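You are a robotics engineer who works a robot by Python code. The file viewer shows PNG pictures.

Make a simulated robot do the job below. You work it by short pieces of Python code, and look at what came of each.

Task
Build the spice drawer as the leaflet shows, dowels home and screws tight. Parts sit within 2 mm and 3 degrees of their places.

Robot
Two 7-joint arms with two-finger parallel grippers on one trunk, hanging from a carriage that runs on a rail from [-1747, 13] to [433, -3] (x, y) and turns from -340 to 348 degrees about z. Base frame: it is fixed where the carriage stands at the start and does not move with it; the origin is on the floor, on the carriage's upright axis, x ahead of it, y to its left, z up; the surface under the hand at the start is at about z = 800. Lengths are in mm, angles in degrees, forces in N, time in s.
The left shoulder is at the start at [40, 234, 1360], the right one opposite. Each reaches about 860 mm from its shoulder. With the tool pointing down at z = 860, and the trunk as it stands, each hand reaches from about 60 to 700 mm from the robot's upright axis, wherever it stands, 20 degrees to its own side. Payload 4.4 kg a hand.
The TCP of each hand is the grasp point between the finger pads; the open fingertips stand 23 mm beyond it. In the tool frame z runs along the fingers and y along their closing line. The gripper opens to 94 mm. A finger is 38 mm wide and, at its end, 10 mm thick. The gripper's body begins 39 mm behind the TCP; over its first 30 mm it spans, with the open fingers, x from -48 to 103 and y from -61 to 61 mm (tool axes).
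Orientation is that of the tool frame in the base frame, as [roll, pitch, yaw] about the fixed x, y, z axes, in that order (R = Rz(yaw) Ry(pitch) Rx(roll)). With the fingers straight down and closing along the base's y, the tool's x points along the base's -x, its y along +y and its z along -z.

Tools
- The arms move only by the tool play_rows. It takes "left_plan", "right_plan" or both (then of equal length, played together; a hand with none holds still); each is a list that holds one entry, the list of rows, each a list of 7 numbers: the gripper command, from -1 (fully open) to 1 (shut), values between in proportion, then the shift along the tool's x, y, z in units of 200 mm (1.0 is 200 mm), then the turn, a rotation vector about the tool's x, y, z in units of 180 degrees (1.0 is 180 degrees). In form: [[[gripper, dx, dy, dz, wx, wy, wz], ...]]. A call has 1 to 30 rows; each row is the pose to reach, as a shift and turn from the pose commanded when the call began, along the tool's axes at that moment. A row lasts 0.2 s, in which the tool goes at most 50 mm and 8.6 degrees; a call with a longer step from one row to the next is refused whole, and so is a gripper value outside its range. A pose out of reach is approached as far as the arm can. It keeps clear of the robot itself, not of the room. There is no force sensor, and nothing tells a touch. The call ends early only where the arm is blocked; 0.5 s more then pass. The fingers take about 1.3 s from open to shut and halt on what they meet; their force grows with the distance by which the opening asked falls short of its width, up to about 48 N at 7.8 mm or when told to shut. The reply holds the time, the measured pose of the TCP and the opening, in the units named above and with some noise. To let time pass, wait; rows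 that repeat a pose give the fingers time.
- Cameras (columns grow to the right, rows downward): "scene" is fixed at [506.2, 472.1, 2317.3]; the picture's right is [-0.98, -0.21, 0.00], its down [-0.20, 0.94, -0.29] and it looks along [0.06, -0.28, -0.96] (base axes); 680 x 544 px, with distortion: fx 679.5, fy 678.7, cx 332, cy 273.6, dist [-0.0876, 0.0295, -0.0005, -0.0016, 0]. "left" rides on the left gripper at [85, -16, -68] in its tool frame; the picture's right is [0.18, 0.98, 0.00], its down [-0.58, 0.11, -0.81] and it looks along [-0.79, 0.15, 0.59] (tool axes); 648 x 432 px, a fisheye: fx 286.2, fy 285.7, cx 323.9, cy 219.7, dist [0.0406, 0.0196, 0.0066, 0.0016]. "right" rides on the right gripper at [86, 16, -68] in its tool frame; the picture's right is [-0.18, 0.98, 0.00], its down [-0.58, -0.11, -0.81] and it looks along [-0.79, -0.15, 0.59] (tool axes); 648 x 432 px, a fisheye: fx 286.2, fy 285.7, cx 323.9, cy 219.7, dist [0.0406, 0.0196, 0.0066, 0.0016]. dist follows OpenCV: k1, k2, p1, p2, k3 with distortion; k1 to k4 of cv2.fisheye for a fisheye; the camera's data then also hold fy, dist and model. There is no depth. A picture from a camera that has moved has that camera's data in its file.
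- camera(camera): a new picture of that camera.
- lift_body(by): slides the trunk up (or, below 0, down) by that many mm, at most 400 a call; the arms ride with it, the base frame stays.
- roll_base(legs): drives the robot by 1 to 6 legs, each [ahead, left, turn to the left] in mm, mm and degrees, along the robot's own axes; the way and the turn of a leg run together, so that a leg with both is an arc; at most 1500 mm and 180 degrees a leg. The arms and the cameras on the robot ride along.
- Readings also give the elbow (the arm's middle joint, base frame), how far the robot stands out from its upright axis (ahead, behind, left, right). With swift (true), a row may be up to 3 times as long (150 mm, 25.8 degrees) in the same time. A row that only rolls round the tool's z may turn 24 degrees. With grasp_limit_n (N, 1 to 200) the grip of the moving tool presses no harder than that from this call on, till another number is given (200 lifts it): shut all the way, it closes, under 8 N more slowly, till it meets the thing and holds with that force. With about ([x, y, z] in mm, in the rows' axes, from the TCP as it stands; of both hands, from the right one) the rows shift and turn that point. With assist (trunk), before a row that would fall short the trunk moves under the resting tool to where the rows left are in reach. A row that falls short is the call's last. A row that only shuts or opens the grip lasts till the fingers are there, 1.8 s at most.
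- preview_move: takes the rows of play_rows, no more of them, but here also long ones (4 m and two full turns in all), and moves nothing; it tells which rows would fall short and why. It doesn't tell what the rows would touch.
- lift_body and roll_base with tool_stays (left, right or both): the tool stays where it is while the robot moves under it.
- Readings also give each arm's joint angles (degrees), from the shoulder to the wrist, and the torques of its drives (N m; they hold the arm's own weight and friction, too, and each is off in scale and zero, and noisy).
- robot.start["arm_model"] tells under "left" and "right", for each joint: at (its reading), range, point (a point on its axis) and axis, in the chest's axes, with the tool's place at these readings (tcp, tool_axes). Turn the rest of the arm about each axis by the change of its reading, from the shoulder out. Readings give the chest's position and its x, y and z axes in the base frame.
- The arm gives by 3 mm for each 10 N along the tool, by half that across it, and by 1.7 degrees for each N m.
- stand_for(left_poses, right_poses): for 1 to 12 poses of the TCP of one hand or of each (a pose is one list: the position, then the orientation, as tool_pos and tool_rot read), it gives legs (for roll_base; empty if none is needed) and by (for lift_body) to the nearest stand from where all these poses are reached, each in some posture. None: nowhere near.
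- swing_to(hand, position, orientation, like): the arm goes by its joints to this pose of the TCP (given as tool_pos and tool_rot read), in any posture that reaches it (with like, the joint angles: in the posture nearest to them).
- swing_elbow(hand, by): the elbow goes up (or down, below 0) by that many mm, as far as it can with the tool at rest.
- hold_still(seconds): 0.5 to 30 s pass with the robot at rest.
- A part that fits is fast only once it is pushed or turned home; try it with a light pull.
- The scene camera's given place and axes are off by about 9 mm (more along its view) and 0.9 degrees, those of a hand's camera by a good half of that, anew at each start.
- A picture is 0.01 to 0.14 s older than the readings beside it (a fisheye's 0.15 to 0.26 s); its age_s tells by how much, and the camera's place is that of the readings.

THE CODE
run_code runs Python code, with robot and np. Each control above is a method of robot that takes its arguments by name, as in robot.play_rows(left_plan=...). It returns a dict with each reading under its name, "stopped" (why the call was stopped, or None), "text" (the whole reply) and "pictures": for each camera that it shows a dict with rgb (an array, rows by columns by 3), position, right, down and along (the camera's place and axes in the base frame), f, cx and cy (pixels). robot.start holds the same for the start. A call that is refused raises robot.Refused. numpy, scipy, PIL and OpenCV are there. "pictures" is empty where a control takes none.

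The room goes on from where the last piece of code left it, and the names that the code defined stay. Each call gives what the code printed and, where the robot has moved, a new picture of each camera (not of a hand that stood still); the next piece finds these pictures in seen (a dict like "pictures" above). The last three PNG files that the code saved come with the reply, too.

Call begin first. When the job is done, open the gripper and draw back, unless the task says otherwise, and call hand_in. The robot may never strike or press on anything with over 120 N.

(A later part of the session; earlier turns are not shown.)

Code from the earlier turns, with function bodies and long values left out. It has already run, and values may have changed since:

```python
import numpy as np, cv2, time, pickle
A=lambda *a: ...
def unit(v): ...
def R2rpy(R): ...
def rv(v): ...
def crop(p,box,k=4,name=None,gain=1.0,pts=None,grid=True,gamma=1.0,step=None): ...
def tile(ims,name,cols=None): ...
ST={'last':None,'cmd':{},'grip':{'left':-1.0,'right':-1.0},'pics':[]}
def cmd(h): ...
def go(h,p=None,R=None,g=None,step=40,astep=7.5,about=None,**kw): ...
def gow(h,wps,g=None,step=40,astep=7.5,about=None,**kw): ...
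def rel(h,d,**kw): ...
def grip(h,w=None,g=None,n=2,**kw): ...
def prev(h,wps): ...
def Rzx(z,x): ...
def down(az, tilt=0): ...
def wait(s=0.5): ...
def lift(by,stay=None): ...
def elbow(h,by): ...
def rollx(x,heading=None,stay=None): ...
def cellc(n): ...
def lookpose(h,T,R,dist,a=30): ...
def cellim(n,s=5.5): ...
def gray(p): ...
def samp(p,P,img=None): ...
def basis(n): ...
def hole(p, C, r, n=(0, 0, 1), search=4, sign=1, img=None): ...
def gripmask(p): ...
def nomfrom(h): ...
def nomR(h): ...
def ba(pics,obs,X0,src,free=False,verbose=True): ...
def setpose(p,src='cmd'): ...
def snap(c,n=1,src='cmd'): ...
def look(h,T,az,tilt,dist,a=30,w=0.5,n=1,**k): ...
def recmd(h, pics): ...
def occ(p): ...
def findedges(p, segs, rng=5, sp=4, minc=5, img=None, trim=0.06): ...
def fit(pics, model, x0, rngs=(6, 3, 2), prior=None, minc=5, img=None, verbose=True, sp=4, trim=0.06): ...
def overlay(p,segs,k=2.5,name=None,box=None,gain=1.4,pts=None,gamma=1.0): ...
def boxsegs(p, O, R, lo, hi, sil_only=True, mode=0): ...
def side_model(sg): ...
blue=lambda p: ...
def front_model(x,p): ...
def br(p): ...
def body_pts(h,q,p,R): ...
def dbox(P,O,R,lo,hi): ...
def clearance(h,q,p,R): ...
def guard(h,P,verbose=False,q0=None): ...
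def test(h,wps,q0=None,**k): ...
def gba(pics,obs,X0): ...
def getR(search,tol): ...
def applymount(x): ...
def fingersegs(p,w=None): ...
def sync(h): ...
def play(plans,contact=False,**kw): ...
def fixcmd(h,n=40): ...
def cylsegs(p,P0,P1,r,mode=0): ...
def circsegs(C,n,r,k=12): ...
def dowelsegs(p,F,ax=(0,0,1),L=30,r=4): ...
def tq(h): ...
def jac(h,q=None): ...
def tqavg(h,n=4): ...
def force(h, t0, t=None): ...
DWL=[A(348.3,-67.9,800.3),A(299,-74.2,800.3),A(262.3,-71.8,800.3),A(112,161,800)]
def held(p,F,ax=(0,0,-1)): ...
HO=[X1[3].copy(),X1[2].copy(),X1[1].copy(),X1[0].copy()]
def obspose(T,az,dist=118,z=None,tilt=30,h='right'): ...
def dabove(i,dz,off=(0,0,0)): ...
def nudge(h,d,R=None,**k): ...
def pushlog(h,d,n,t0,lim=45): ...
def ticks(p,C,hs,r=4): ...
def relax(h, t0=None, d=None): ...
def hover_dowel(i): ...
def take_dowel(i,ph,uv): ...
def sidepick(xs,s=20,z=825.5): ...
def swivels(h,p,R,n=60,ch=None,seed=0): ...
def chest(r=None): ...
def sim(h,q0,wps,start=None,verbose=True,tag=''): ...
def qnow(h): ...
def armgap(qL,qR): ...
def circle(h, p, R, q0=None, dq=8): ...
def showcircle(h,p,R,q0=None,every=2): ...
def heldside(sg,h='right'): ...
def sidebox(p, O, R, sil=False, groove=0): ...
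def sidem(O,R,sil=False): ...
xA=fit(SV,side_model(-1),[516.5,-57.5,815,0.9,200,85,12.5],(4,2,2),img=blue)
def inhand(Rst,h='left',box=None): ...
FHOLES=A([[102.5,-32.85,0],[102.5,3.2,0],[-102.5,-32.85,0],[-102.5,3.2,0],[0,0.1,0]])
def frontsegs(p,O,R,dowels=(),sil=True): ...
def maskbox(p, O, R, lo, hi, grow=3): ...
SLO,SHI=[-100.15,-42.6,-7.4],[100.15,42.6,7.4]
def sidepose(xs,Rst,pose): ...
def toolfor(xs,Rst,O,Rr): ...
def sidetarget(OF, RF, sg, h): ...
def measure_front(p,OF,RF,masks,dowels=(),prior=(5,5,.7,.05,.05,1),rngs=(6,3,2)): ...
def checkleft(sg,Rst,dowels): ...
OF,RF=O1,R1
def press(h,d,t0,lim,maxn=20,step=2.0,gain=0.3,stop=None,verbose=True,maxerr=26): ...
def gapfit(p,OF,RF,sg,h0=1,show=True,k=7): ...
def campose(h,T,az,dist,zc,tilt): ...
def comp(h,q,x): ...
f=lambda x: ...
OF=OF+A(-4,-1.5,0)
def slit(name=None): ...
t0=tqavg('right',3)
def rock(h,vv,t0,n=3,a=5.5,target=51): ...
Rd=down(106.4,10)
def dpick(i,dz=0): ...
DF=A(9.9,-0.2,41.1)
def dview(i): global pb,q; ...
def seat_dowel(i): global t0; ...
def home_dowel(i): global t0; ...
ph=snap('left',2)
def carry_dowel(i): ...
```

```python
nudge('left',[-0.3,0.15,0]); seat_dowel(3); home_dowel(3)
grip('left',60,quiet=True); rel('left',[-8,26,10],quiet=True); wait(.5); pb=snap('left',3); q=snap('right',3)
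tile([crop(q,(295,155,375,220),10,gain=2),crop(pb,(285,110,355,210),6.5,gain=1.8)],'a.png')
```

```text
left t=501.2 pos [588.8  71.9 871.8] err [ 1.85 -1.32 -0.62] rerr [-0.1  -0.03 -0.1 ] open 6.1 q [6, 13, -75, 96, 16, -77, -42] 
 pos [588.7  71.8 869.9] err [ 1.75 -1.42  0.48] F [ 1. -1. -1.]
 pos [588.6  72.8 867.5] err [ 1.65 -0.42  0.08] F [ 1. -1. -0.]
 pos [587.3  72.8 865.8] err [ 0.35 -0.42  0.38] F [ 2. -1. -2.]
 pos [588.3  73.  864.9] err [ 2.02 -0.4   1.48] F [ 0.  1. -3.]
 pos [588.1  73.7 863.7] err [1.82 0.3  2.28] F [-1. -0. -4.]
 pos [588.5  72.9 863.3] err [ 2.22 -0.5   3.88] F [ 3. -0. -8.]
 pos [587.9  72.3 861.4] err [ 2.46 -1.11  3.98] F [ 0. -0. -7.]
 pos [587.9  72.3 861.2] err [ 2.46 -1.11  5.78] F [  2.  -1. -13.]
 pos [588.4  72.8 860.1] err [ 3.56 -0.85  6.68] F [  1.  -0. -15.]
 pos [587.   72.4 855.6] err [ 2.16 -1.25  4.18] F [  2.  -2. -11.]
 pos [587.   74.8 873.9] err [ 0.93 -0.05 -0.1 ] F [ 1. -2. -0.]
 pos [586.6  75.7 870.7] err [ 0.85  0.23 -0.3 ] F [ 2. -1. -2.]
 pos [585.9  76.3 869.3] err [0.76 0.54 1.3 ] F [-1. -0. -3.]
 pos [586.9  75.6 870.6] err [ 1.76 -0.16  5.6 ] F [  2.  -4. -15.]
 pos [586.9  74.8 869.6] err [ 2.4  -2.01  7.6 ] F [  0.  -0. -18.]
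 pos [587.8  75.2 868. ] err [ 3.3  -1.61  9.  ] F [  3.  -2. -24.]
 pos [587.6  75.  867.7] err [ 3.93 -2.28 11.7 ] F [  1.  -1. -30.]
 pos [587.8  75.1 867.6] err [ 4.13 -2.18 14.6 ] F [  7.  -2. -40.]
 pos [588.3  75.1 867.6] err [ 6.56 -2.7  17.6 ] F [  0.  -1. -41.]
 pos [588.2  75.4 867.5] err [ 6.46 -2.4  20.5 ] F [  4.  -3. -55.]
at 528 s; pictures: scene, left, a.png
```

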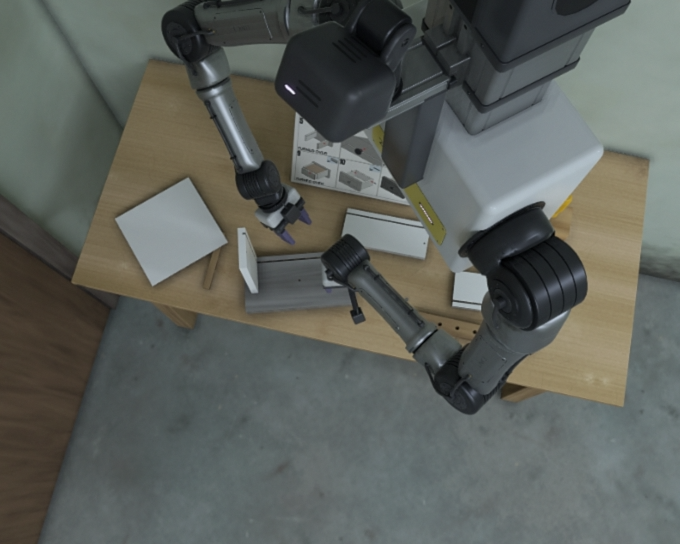

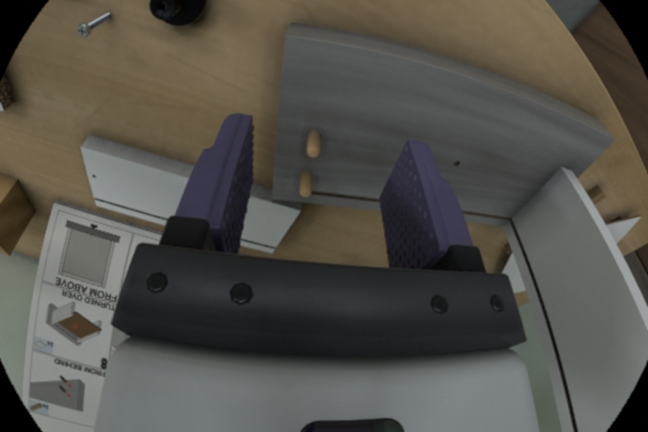

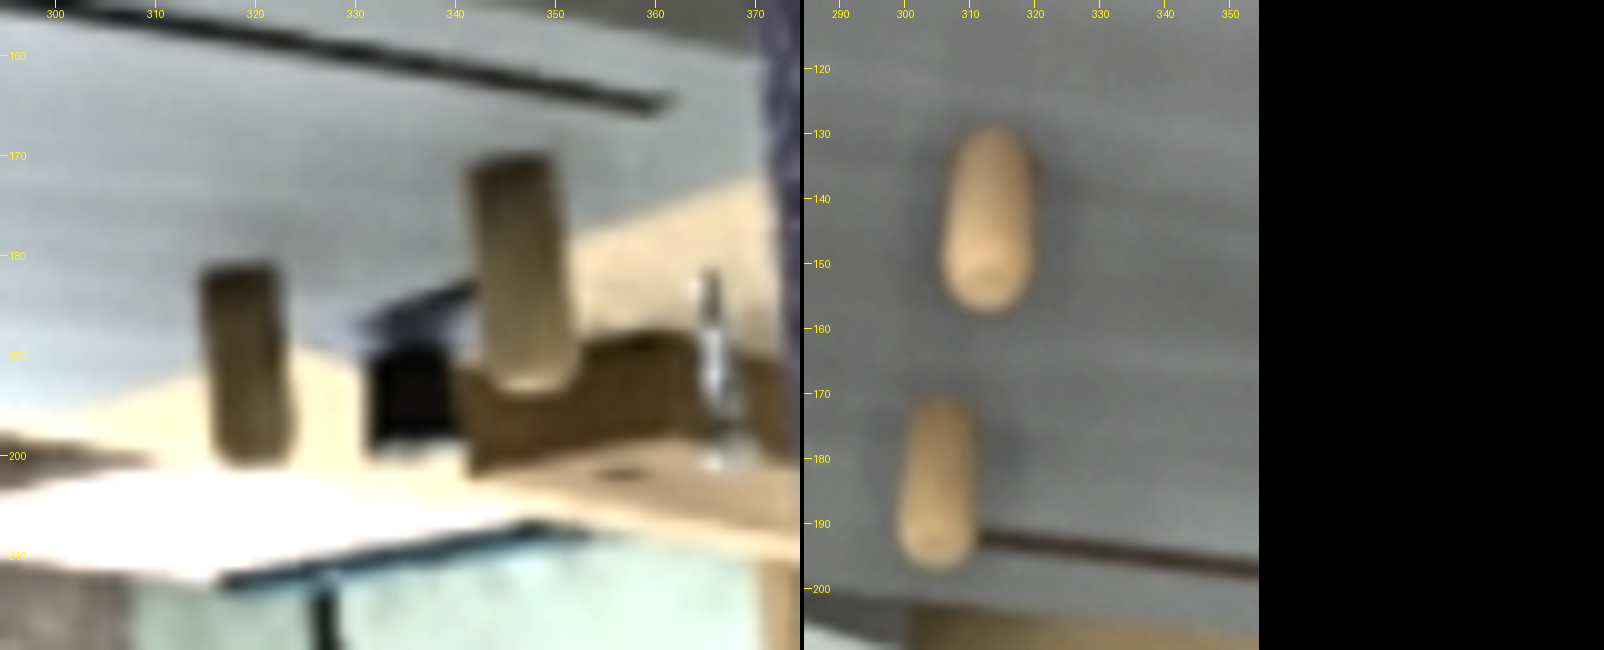

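```python
gow('left',[(cmd('left')[0]+A(0,0,70),None),([420,220,980],down(106,10))],quiet=True)
go('right',[700,-30,960],down(350,10),quiet=True); print(ST['last']['right_elbow'])
lift(95)
pk,Rk=sidepick(xA,20,824.5)
pH=A(620,30,1030); RH_=down(-10)
qr=sim('right',qnow('right'),[([600,-50,950],Rk),(pk+A(0,0,60),Rk),(pk,Rk),(pk+A(0,0,40),Rk),(pk+A(20,30,90),Rk),(pH,RH_)])
d=RH_[:,0]; RL=Rzx(d,np.cross([0,0,1],d)); pL=pH-d*(120-36)+A(0,0,-18)+RL[:,0]*5.6
wl=[([380,150,1030],Rzx(d-A(0,0,1),RL[:,0])),(pL-d*90,RL),(pL,RL)]
ql=sim('left',qnow('left'),wl)
print(armgap(ql,qr))
ql=sim('left',ql,[([480,80,1050],RL),([520,100,1110],Rzx([0,0,-1],RL[:,0])),([592,57,1030],down(106.4)),([592,57,975],None)])
```

```text
[932.2, -235.9, 1277.7]
chest [430.3, -3.8, 1555.4] None
 right [600. -50. 950.] q [32, 33, -122, 110, 13, -67, -28] elb [ 854. -185. 1267.] clr 119 body/leaflet e 0 mg 22
 right [536. -58. 884.] q [23, 24, -122, 94, 8, -63, -24] elb [ 788. -170. 1222.] clr 80 body/leaflet e 0 mg 25
 right [536. -58. 824.] q [19, 19, -122, 79, 8, -53, -24] elb [ 756. -159. 1207.] clr 50 body/table e 0 mg 25
 right [536. -58. 864.] q [22, 22, -122, 89, 8, -60, -24] elb [ 778. -166. 1217.] clr 70 body/leaflet e 0 mg 25
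 right [556. -28. 914.] q [27, 25, -121, 100, 13, -66, -26] elb [ 811. -156. 1235.] clr 95 body/leaflet e 0 mg 25
 right [ 620.   30. 1030.] q [38, 31, -113, 120, 25, -78, -23] elb [ 876. -152. 1285.] clr 156 body/leaflet e 0 mg 24
 left [ 380.  150. 1030.] q [-26, 51, -65, 119, -50, -28, -31] elb [  49.  338. 1320.] clr 213 body/table e 0 mg 12
 left [ 450.   66. 1012.] q [-8, 33, -91, 86, -130, -56, 45] elb [ 156.  301. 1226.] clr 142 body/table e 0 mg 32
 left [ 538.   50. 1012.] q [-4, 25, -88, 84, -126, -48, 43] elb [ 205.  279. 1203.] clr 142 body/table e 0 mg 36
(81, 'body', 'hand')
 left [ 480.   80. 1050.] q [-7, 35, -88, 97, -126, -48, 40] elb [ 152.  319. 1235.] clr 161 body/table e 0 mg 38
 left [ 520.  100. 1110.] q [12, 21, -83, 127, 15, -108, -53] elb [ 297.  329. 1203.] clr 200 body/table e 0 mg 7
 left [ 592.   57. 1030.] q [6, 8, -77, 104, 8, -97, -37] elb [ 327.  249. 1184.] clr 255 body/table e 0 mg 11
 left [592.  57. 975.] q [6, 8, -77, 94, 7, -87, -38] elb [ 328.  244. 1183.] clr 200 body/table e 0 mg 28
at 533 s; pictures: scene, right, left
```

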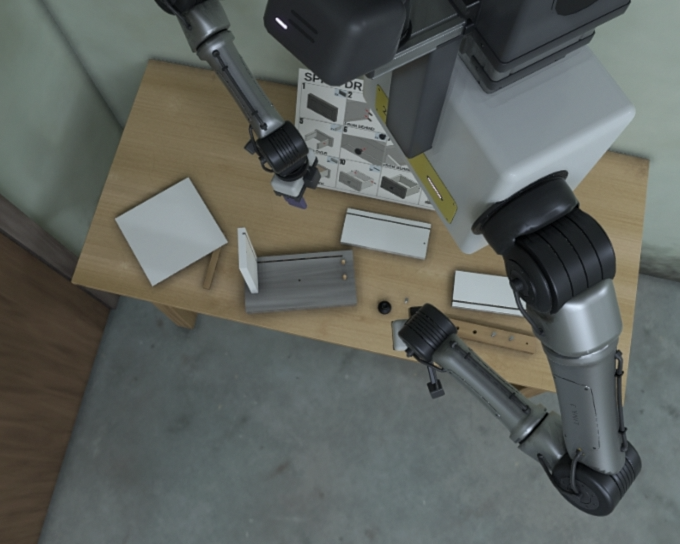

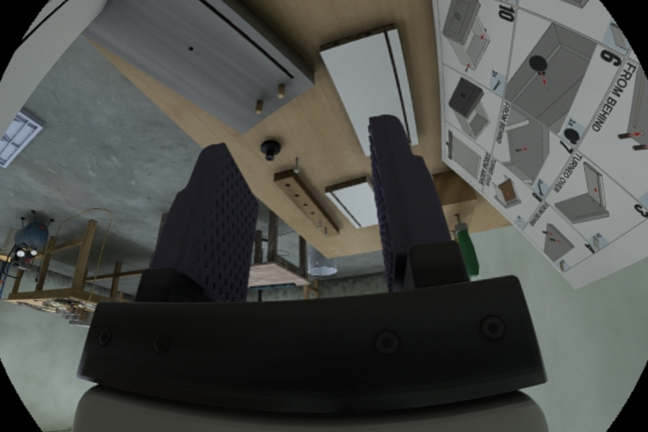

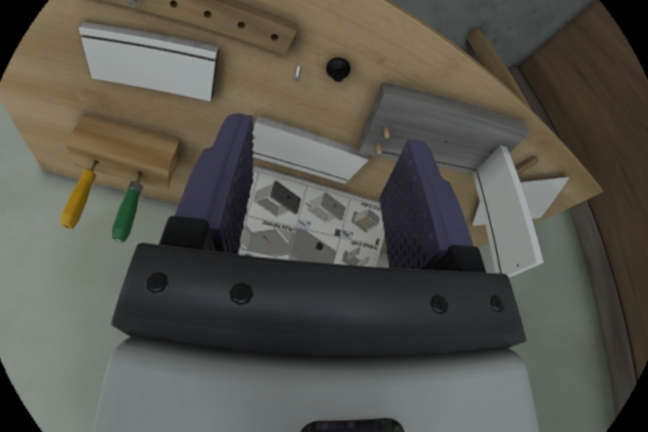

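```python
grip('right',94,quiet=True)
gow('right',[([600,-50,950],Rk),(pk+A(0,0,70),Rk)],step=30); print(ST['last']['right_elbow'])
go('right',pk+A(0,0,35),Rk,step=15); wait(.5); pb=snap('right',2)
def side_model2(x,p): return side_model(1)(x,p)[:4]
xA3=fit([pb],side_model2,np.r_[xA[:2],815,xA[3],200.3,85.3,12.8],(8,3,2),img=blue,prior=[9,9,2,9,.2,.05,.1])
overlay(pb,side_model2(xA3,pb)+fingersegs(pb),1.5,'a.png',box=(100,0,560,310))
```

```text
right t=536.0 pos [537.8 -58.2 895. ] err [ 1.64 -0.41  0.5 ] rerr [ 0.2  -0.1  -0.01] open 93.7 q [23, 25, -122, 97, 8, -65, -24] 
[791.4, -173.8, 1223.7]
right t=537.0 pos [537.6 -57.2 859.6] err [1.44 0.59 0.1 ] rerr [ 0.2  -0.1  -0.01] open 93.7 q [21, 22, -121, 88, 8, -59, -24] 
fit [512.9  -58.36 814.25   0.95 200.3   85.3   12.8 ] n 137 med px 0.14
at 538 s; pictures: scene, right, a.png
```

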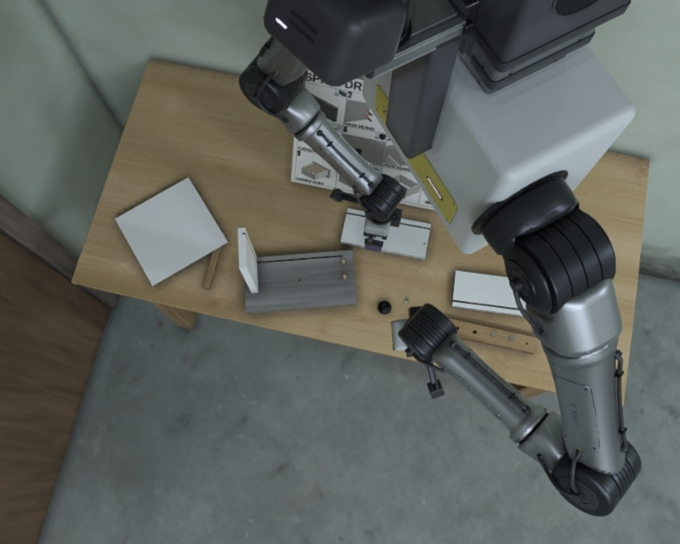

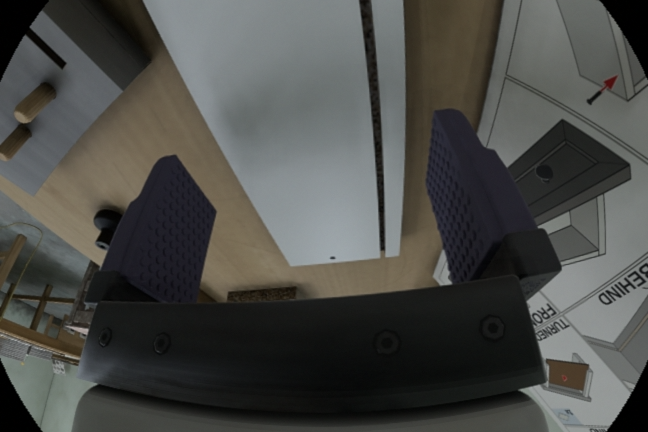

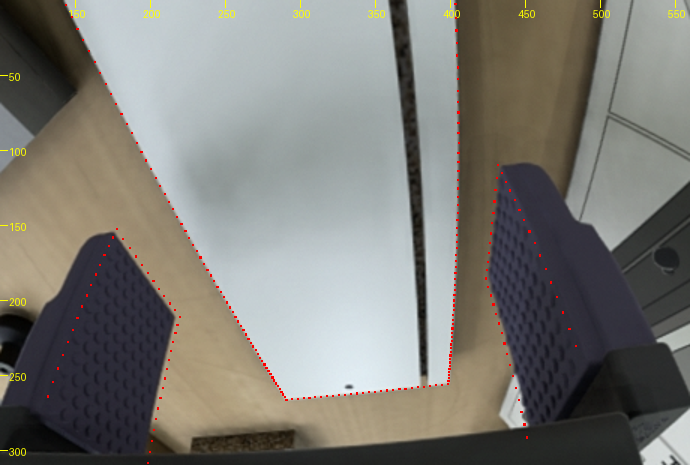

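```python
pk,Rk=sidepick(xA3,20,825.5)
go('right',pk+A(0,0,20),Rk,step=10,quiet=True); go('right',pk,Rk,step=5)
grip('right',g=1)
rel('right',[0,0,20],step=8,quiet=True); rel('right',[20,30,70],step=25,quiet=True)
go('right',pH,RH_,step=30)
grip('left',45,quiet=True)
gow('left',wl[:2],step=30,astep=6); wait(.5)
pl=snap('left',2)
P,R=cmd('right'); Os=P+R@A(-20,0,18.5); Rs=R@np.diag([1,-1,-1])
x=fit([pl],sidem(Os,Rs),np.zeros(6),(10,5,2),prior=[3,3,3,.5,.5,.5],img=blue)
overlay(pl,sidem(Os,Rs)(x,pl),2.5,'a.png',box=(180,0,480,250),gain=1.6)
```

```text
right t=539.7 pos [534.1 -57.9 825.9] err [1.2  0.13 0.4 ] rerr [ 0.2  -0.1  -0.15] open 93.7 q [19, 19, -122, 79, 8, -53, -24] 
right t=540.8 pos [534.4 -57.7 825.9] err [1.5  0.33 0.4 ] rerr [ 0.2  -0.1  -0.15] open 84.7 q [19, 19, -122, 79, 8, -53, -24] 
right t=545.1 pos [ 621.6   29.2 1033.6] err [ 1.6 -0.8  3.6] rerr [ 0.05 -0.31  0.  ] open 84.7 q [38, 32, -113, 120, 25, -79, -23] 
left t=549.9 pos [ 449.6   64.7 1013.5] err [-0.02 -1.03  1.5 ] rerr [ 0.28 -0.15 -0.  ] open 45.0 q [-13, 32, -83, 86, -137, -52, 49] 
fit [-5.58 -9.3   5.56 -0.21 -3.31 -5.97] n 92 med px 0.44
at 550 s; pictures: scene, right, left, a.png
```

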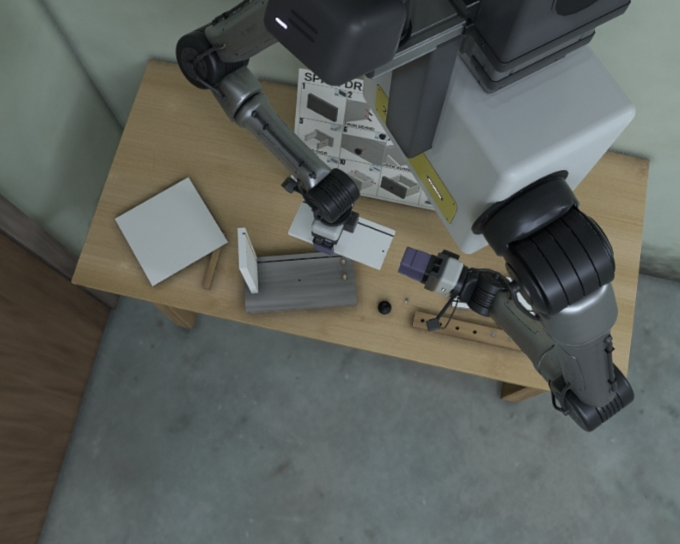

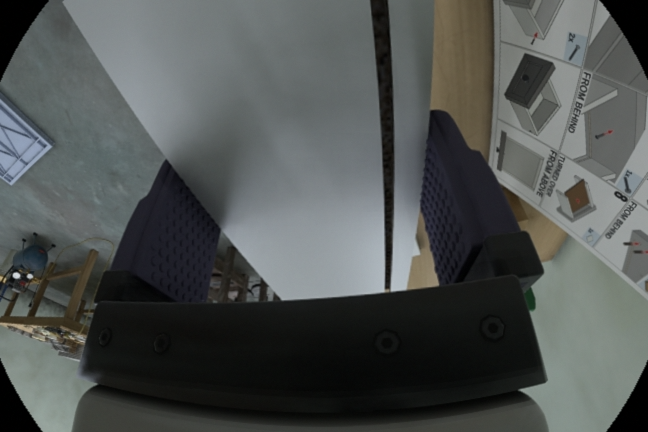

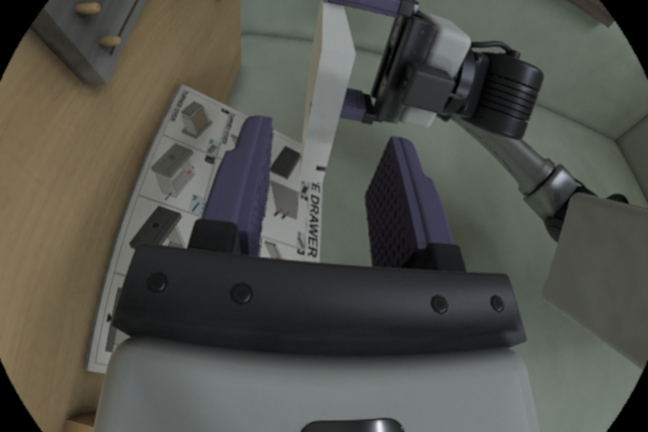

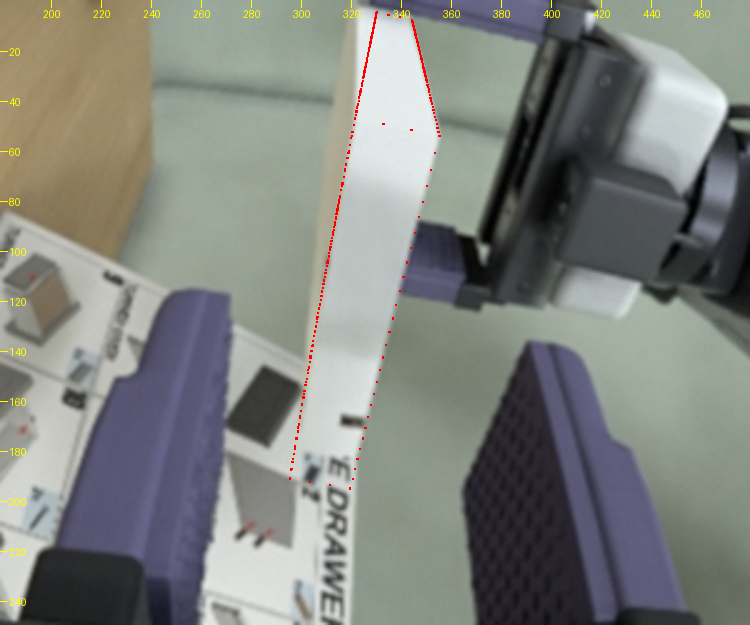

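```python
x=fit([pl],sidem(Os,Rs),np.zeros(6),(4,3,2),prior=[2,2,2,.1,.1,.1],minc=3)
tile([overlay(pl,sidem(Os,Rs)(x_,pl),4,box=(280,0,380,200),gain=1.6) for x_ in (np.zeros(6),x)],'a.png')
```

```text
fit [ 1.41 -0.32  0.62 -0.23  0.    0.02] n 95 med px 0.10
at 550 s; pictures: a.png
```

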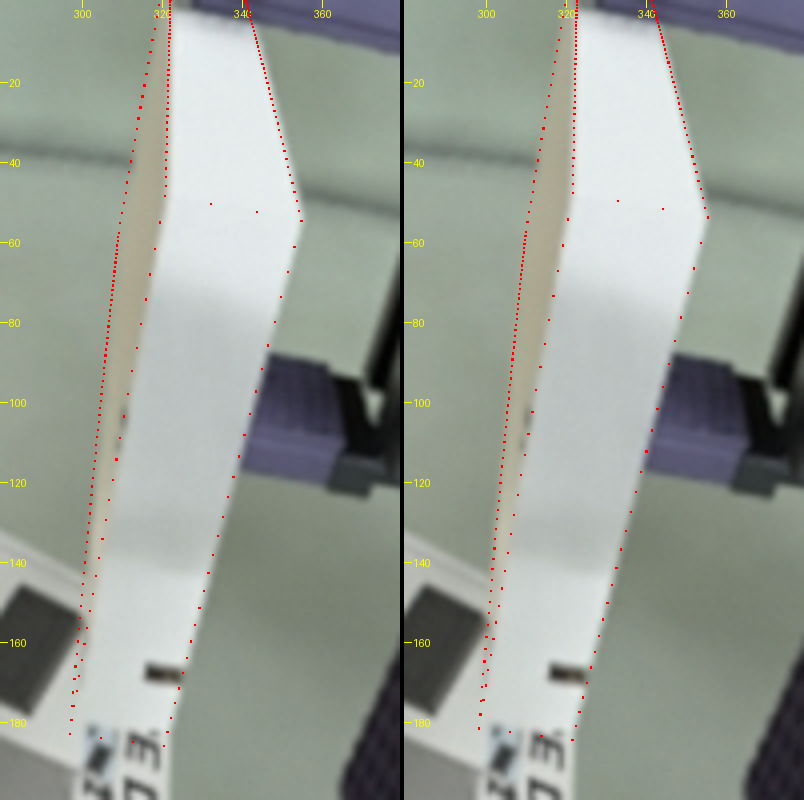

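```python
Os2=Os+x[:3]; Rs2=rv(x[3:6])@Rs
RL=Rzx(Rs2[:,0],Rs2[:,1]); pL=Os2+Rs2@A(-100.15+38,5.6,0)
go('left',pL-RL[:,2]*45,RL,step=20); wait(.5); pl2=snap('left',2)
x=fit([pl2],sidem(Os2,Rs2),np.zeros(6),(4,3,2),prior=[2,2,2,.15,.15,.15],minc=3)
overlay(pl2,sidem(Os2,Rs2)(x,pl2),2.5,'a.png',box=(260,0,400,270),gain=1.6)
assert np.abs(x[:3]).max()<3
Os2=Os2+x[:3]; Rs2=rv(x[3:6])@Rs2
RL=Rzx(Rs2[:,0],Rs2[:,1]); pL=Os2+Rs2@A(-100.15+38.5,5.6,0)
go('left',pL-RL[:,2]*10,RL,step=10,quiet=True); t0=tq('left'); go('left',pL,RL,step=3); print(force('left',t0))
grip('left',22,quiet=True); grip('left',g=1)
grip('right',94,quiet=True); rel('right',[0,0,35],step=10,quiet=True); rel('right',[60,-50,25]); wait(.5)
pl3=snap('left',2)
```

```text
left t=551.4 pos [ 496.4   56.9 1012. ] err [-0.76 -0.34 -0.03] rerr [ 0.1  -0.18 -0.02] open 45.0 q [-10, 28, -82, 85, -135, -48, 48] 
fit [ 0.22  1.02  1.09  0.27 -0.1   0.12] n 120 med px 0.11
left t=554.1 pos [ 542.3   50.6 1014.1] err [0.14 0.35 0.98] rerr [-0.17 -0.08 -0.13] open 45.0 q [-9, 24, -80, 84, -134, -43, 48] 
[ 1.82 -0.66 -0.17  0.03  0.01  0.08]
left t=556.3 pos [ 542.2   50.6 1014.1] err [0.04 0.35 0.98] rerr [ 0.14 -0.04 -0.13] open 14.7 q [-9, 24, -80, 85, -134, -43, 48] 
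right t=559.6 pos [ 679.8  -20.5 1091.2] err [-0.2 -0.5  1.2] rerr [ 0.36 -0.27  0.2 ] open 94.0 q [45, 46, -114, 134, 26, -78, -26]
at 560 s; pictures: scene, right, left, a.png
```

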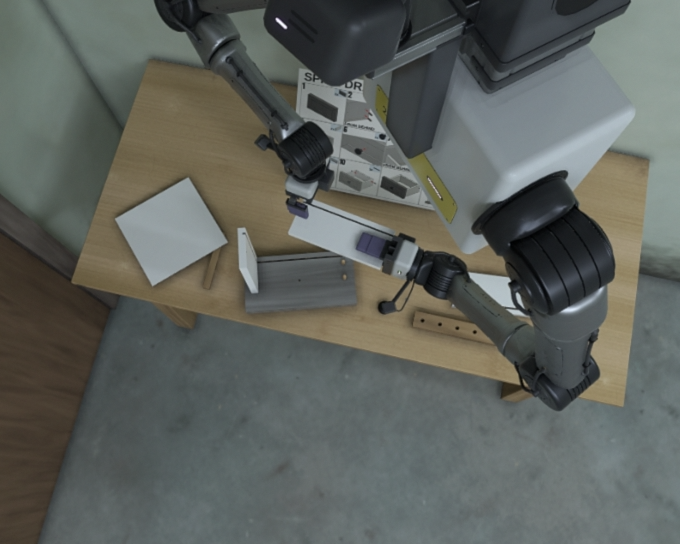

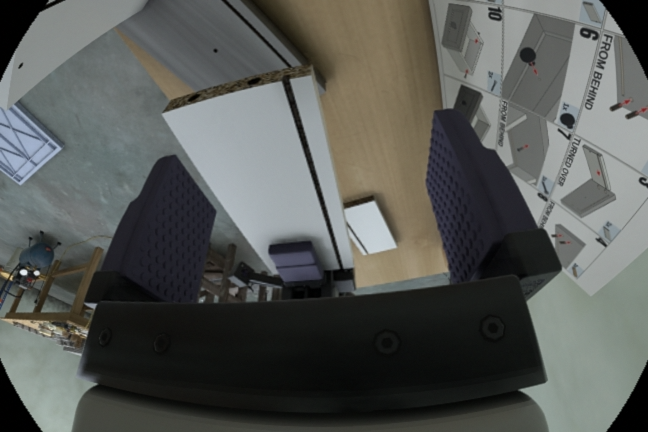

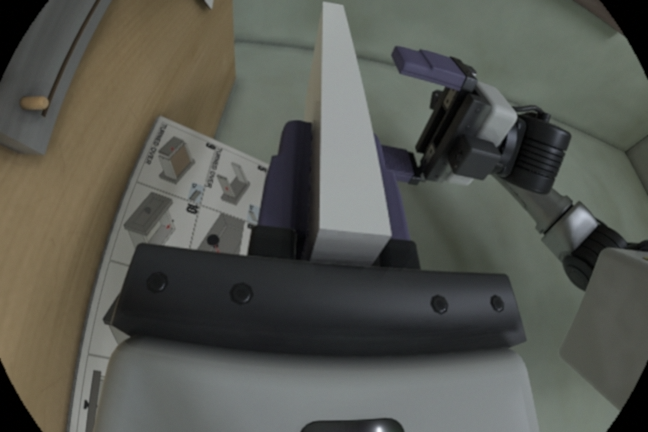

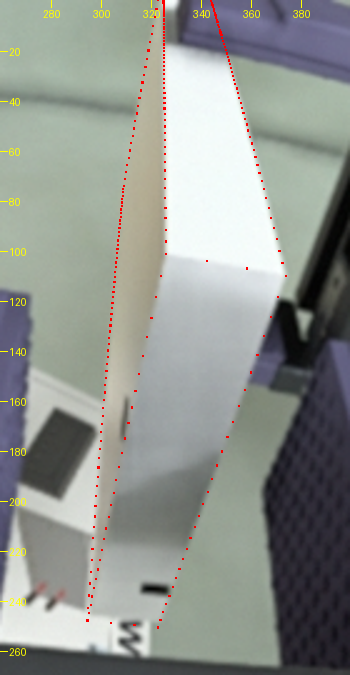

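```python
go('right',[730,-60,1090],None,quiet=True)
wl=[([470,80,1020],RL),([520,100,1110],Rzx([0,0,-1],RL[:,0])),([560,80,1080],down(106.9))]
sim('left',qnow('left'),wl); prev('left',wl)
gow('left',wl,step=25,astep=5)
DM=OF+RF@A(-102.5,-14.85,0)
pr,Rr=obspose(DM,325,135)
gow('right',[(pr+A(20,-20,100),Rr),(pr,Rr)],step=30); print(ST['last']['right_elbow'])
RstA=np.round(RL.T@Rs2); print(RstA)
wait(.5); pl=snap('left',3)
xs=fit([pl,pl3],inhand(RstA),[-5.6,0,61.7,0,0,0],(4,3,2),prior=[2,1,2,.5,.5,.5],img=blue)
O,Rr=sidetarget(OF,RF,-1,55); tp,tR=toolfor(xs,RstA,O,Rr); print(tp,R2rpy(tR))
go('left',tp,tR,step=20); wait(.5)
EXTRA=[sidetarget(OF,RF,1,0)+(SLO,SHI)]
pl,O1,R1=checkleft(-1,RstA,(2,3))
overlay(pl,frontsegs(pl,O1,R1,(2,3))+inhand(RstA)(xs,pl),2.5,'a.png',box=(200,0,600,250),gain=1.6,pts=fit.E[0][2])
```

```text
left [ 470.   80. 1020.] q [-12, 33, -81, 89, -136, -49, 49] elb [ 141.  291. 1231.] clr 147 body/table e 0 mg 28
 left [ 520.  100. 1110.] q [14, 21, -86, 127, -163, 107, 130] elb [ 306.  338. 1206.] clr 174 body/table e 76 mg 1
 left [ 560.   80. 1080.] q [15, 15, -85, 117, -163, 103, 155] elb [ 335.  314. 1199.] clr 305 body/table e 0 mg 1
every row is in reach
left t=568.0 pos [ 559.3   79.5 1081.6] err [-0.7 -0.5  1.6] rerr [ 0.19  0.06 -0.2 ] open 14.7 q [21, 15, -92, 117, 21, -101, -19] 
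right t=570.6 pos [708.9 -11.8 879.1] err [0.64 0.04 2.37] rerr [ 0.16 -0.23 -0.15] open 94.0 q [38, 37, -122, 83, 61, -8, -43] 
[888.5, -190.4, 1296.6]
[[-0.  1. -0.]
 [ 0. -0.  1.]
 [ 1.  0.  0.]]
fit [-5.78 -0.06 62.62 -0.    0.12 -0.09] n 247 med px 0.11
[ 591.87   58.04 1044.49] [-180.      0.13  107.05]
left t=572.1 pos [ 592.6   58.7 1045.2] err [0.73 0.66 0.71] rerr [ 0.44  0.03 -0.05] open 14.7 q [21, 10, -92, 106, 21, -96, -20] 
fit [-0.58 -2.01 -1.43 -0.01  0.   -0.04] n 88 med px 0.09
left cam: hole - dowel (u,v,w) [ 1.17  1.67 56.42]
left cam: hole - dowel (u,v,w) [ 1.14  1.67 56.42]
at 573 s; pictures: scene, right, left, a.png
```

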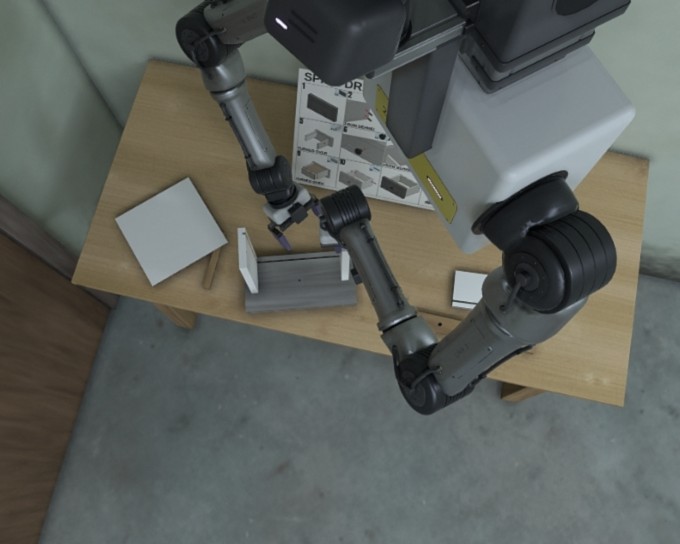

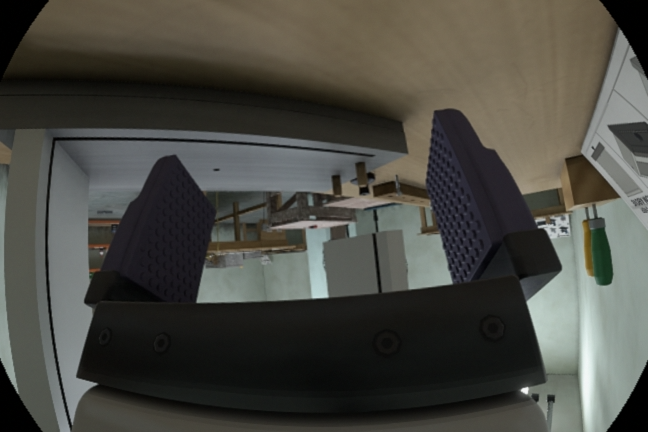

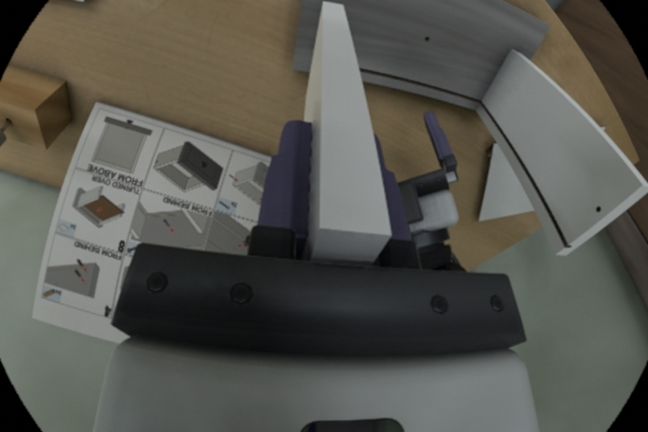

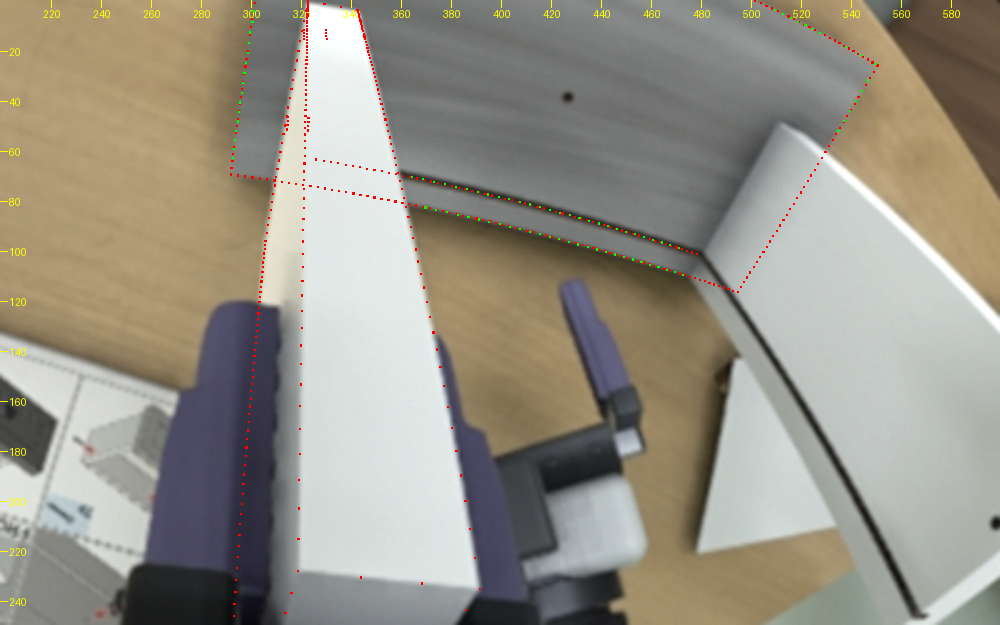

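```python
OF,RF=O1,R1
O,Rr=sidetarget(OF,RF,-1,23); tp,tR=toolfor(xs,RstA,O,Rr)
go('left',tp,tR,step=8); wait(.5)
pl,O1,R1=checkleft(-1,RstA,(2,3))
q=snap('right',3); Os,Rs=sidepose(xs,RstA,cmd('left'))
def relcheck(q,O1,R1,Os,Rs,dowels):
    lat=unit(np.cross([0,0,1],(O1+R1@FHOLES[dowels[0]])-q['position']))
    md=lambda x,p:[s for i in dowels for s in cylsegs(p,O1+R1@(FHOLES[i]+A(0,0,2))+lat*x[0],O1+R1@(FHOLES[i]+A(0,0,14))+lat*x[0],4)]
    a=fit([q],md,[0.],(4,2),sp=1.5,minc=3)
    ms=lambda x,p:[s for s in sidebox(p,Os+lat*x[0]+A(0,0,x[1]),Rs)]
    b=fit([q],ms,[0.,0.],(4,2),sp=2,minc=3)
    print('lat dir (u,v)',R1.T@lat,'side - dowels beyond model',b[0]-a[0],'model',lat@(Os-sidetarget(O1,R1,np.sign(FHOLES[dowels[0]][0]),20)[0]))
    return overlay(q,md(a,q)+ms(b,q),7,'a.png',box=(300,140,430,240),gain=2.2)
relcheck(q,O1,R1,Os,Rs,(2,3))
```

```text
left t=574.0 pos [ 591.8   56.  1011. ] err [ 0.53 -0.13 -0.07] rerr [-0.16 -0.06 -0.01] open 14.7 q [20, 10, -93, 101, 19, -90, -22] 
fit [ 0.55  1.52  0.88 -0.   -0.   -0.07] n 102 med px 0.08
left cam: hole - dowel (u,v,w) [-0.93 -1.41 22.12]
left cam: hole - dowel (u,v,w) [-0.97 -1.41 22.12]
fit [0.19] n 30 med px 0.35
fit [ 0.13 -1.4 ] n 87 med px 0.10
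lat dir (u,v) [-0.78 -0.62 -0.  ] side - dowels beyond model -0.05924653066828836 model 1.6212389672412035
at 574 s; pictures: scene, left, a.png
```

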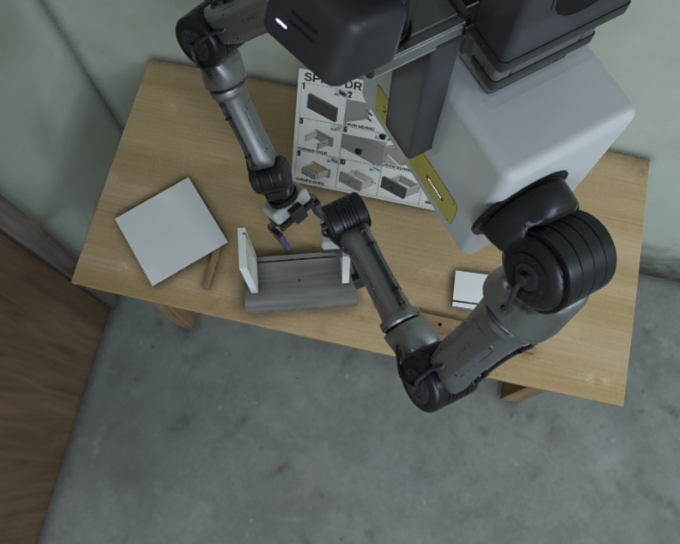

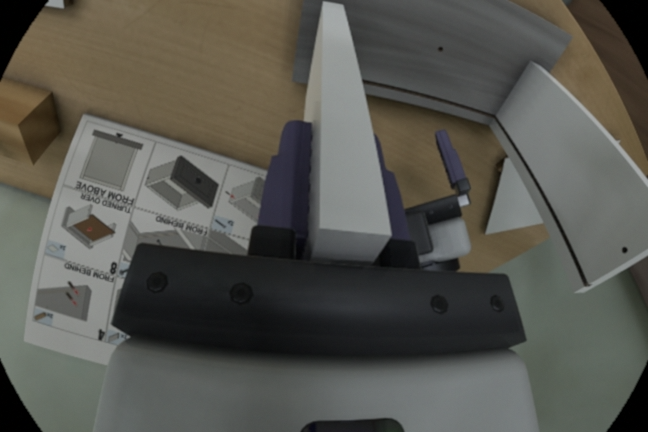

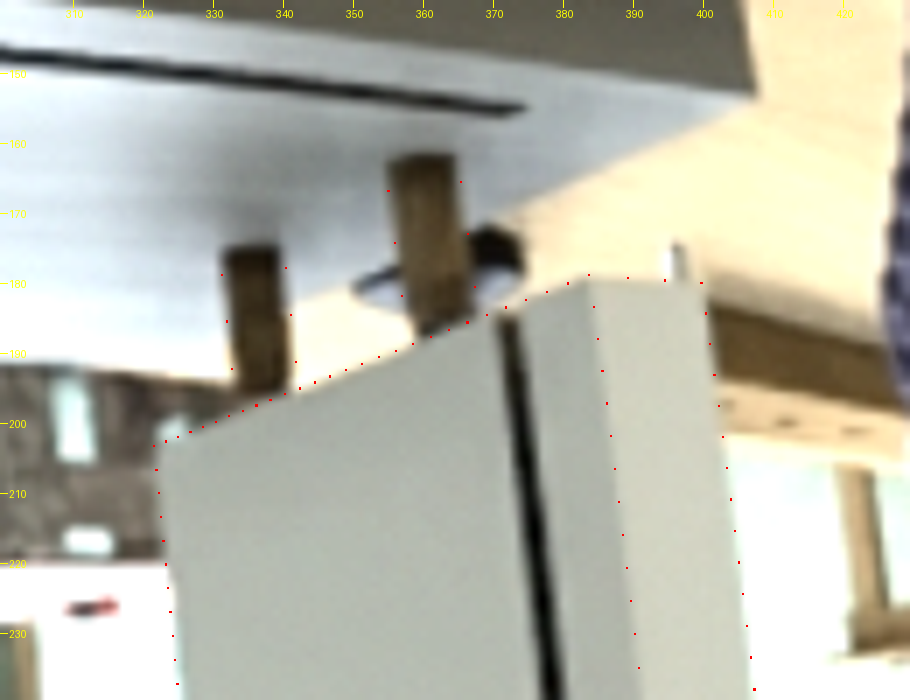

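```python
OF,RF=O1,R1
nudge('left',RF@A(0.9,1.3,0)); wait(.5)
pl,O1,R1=checkleft(-1,RstA,(2,3))
Os,Rs=sidepose(xs,RstA,cmd('left')); e=R1.T@(Os-sidetarget(O1,R1,-1,20)[0]); e[2]=0
if np.linalg.norm(e)>0.7: nudge('left',-R1@e*0.7); wait(.5); pl,O1,R1=checkleft(-1,RstA,(2,3))
t0=tqavg('left',3)
o=press('left',[0,0,-1],t0,18,maxn=9,step=1.5)
q=snap('right',3); crop(q,(300,140,430,220),7,'a.png',gain=2.2)
```

```text
left t=575.2 pos [ 592.4   57.2 1012. ] err [ 0.65 -0.43  0.93] rerr [-0.13 -0.15 -0.01] open 14.7 q [20, 10, -92, 100, 20, -90, -22] 
fit [-0.24 -0.07  0.02 -0.    0.   -0.03] n 102 med px 0.08
left cam: hole - dowel (u,v,w) [ 0.23 -0.16 22.1 ]
left cam: hole - dowel (u,v,w) [ 0.17 -0.16 22.1 ]
 pos [ 591.6   58.6 1010.1] err [-0.15  0.97  0.53] F [ 1. -1. -2.]
 pos [ 591.7   58.3 1009.6] err [-0.05  0.67  1.53] F [ 1. -1. -2.]
 pos [ 591.8   58.4 1007.1] err [0.05 0.77 0.53] F [ 2. -2. -3.]
 pos [ 592.1   58.5 1006.8] err [1.04 0.17 1.73] F [ 1.  1. -1.]
 pos [ 590.9   58.3 1005. ] err [-0.16 -0.03  1.43] F [ 1. -2. -3.]
 pos [ 591.2   58.2 1004.8] err [ 0.14 -0.13  2.73] F [ 0. -0. -6.]
 pos [ 591.4   58.1 1004.3] err [ 0.34 -0.23  3.73] F [ 0. -0. -8.]
 pos [ 590.4   58.9 1003.3] err [-0.66  0.57  4.23] F [  0.  -1. -11.]
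 pos [ 592.1   57.9 1003.3] err [ 1.04 -0.43  5.73] F [  2.  -1. -13.]
at 582 s; pictures: scene, left, a.png
```

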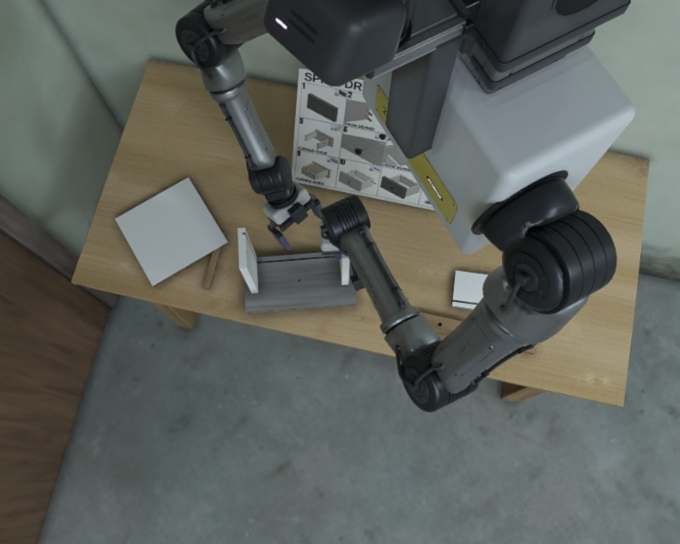

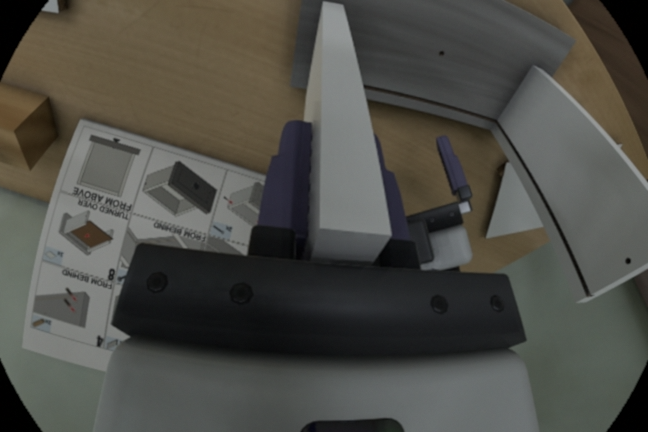

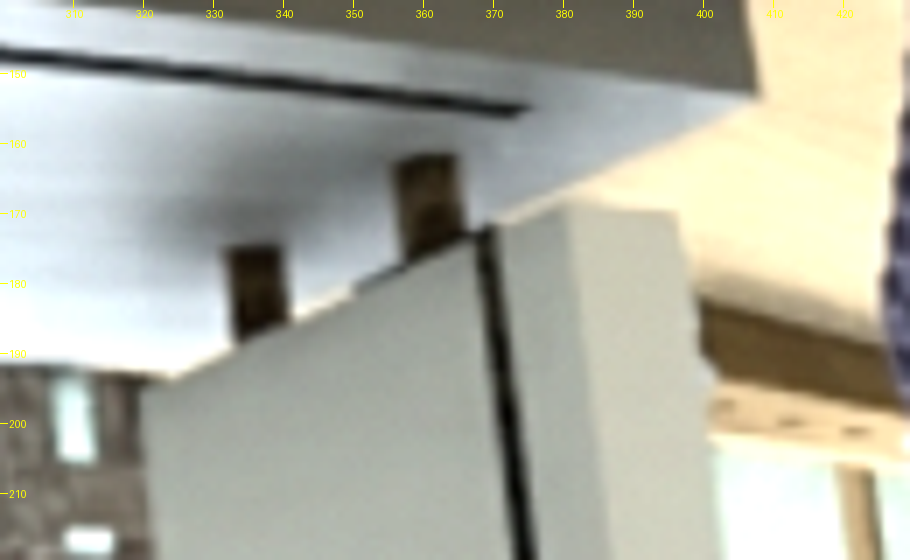

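```python
o=press('left',[0,0,-1],t0,48,maxn=16,step=2.5,maxerr=23)
vv=RF[:,1]
rock('left',vv,t0,8,a=5)
q=snap('right',3); crop(q,(300,130,430,200),8,'a.png',gain=2.2)
```

```text
pos [ 593.    57.5 1002.6] err [ 1.94 -0.83  7.53] F [  2.  -3. -19.]
 pos [ 592.1   58.7 1000.1] err [ 1.63 -0.47  7.53] F [  2.  -3. -21.]
 pos [ 592.8   58.6 1000.1] err [ 3.07 -1.42 10.03] F [  2.  -2. -25.]
 pos [ 591.4   58.9 1000.4] err [ 2.28 -1.63 12.83] F [  1.   1. -29.]
 pos [591.3  57.6 999. ] err [ 2.18 -2.93 13.93] F [  2.  -1. -33.]
 pos [590.4  59.3 996.8] err [ 1.85 -1.46 14.23] F [  2.  -1. -37.]
 pos [592.3  59.  998. ] err [ 4.3  -2.   17.93] F [  3.  -3. -44.]
 pos [590.9  59.  996.1] err [ 3.65 -2.8  18.53] F [ -1.   1. -45.]
 pos [590.7  59.6 994.4] err [ 3.45 -2.2  19.33] F [  0.   2. -45.]
 pos [591.4  59.  992.9] err [ 4.15 -2.8  20.33] F [  1.  -0. -52.]
[592.2  59.4 993.4] [  1.54  -0.18 -48.47]
[592.   58.3 992.9] [  2.47  -1.36 -51.09]
[592.   59.2 991.9] [  1.46   0.15 -48.18]
[590.8  59.6 992.4] [  1.1    0.49 -51.63]
[591.2  58.5 992.2] [ -0.13   0.97 -49.14]
[590.5  58.  992.5] [  2.32   0.2  -48.4 ]
[591.4  59.2 991.7] [  0.03   0.47 -50.17]
[592.5  58.8 990.5] [  1.97  -1.28 -51.44]
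at 609 s; pictures: scene, left, a.png
```

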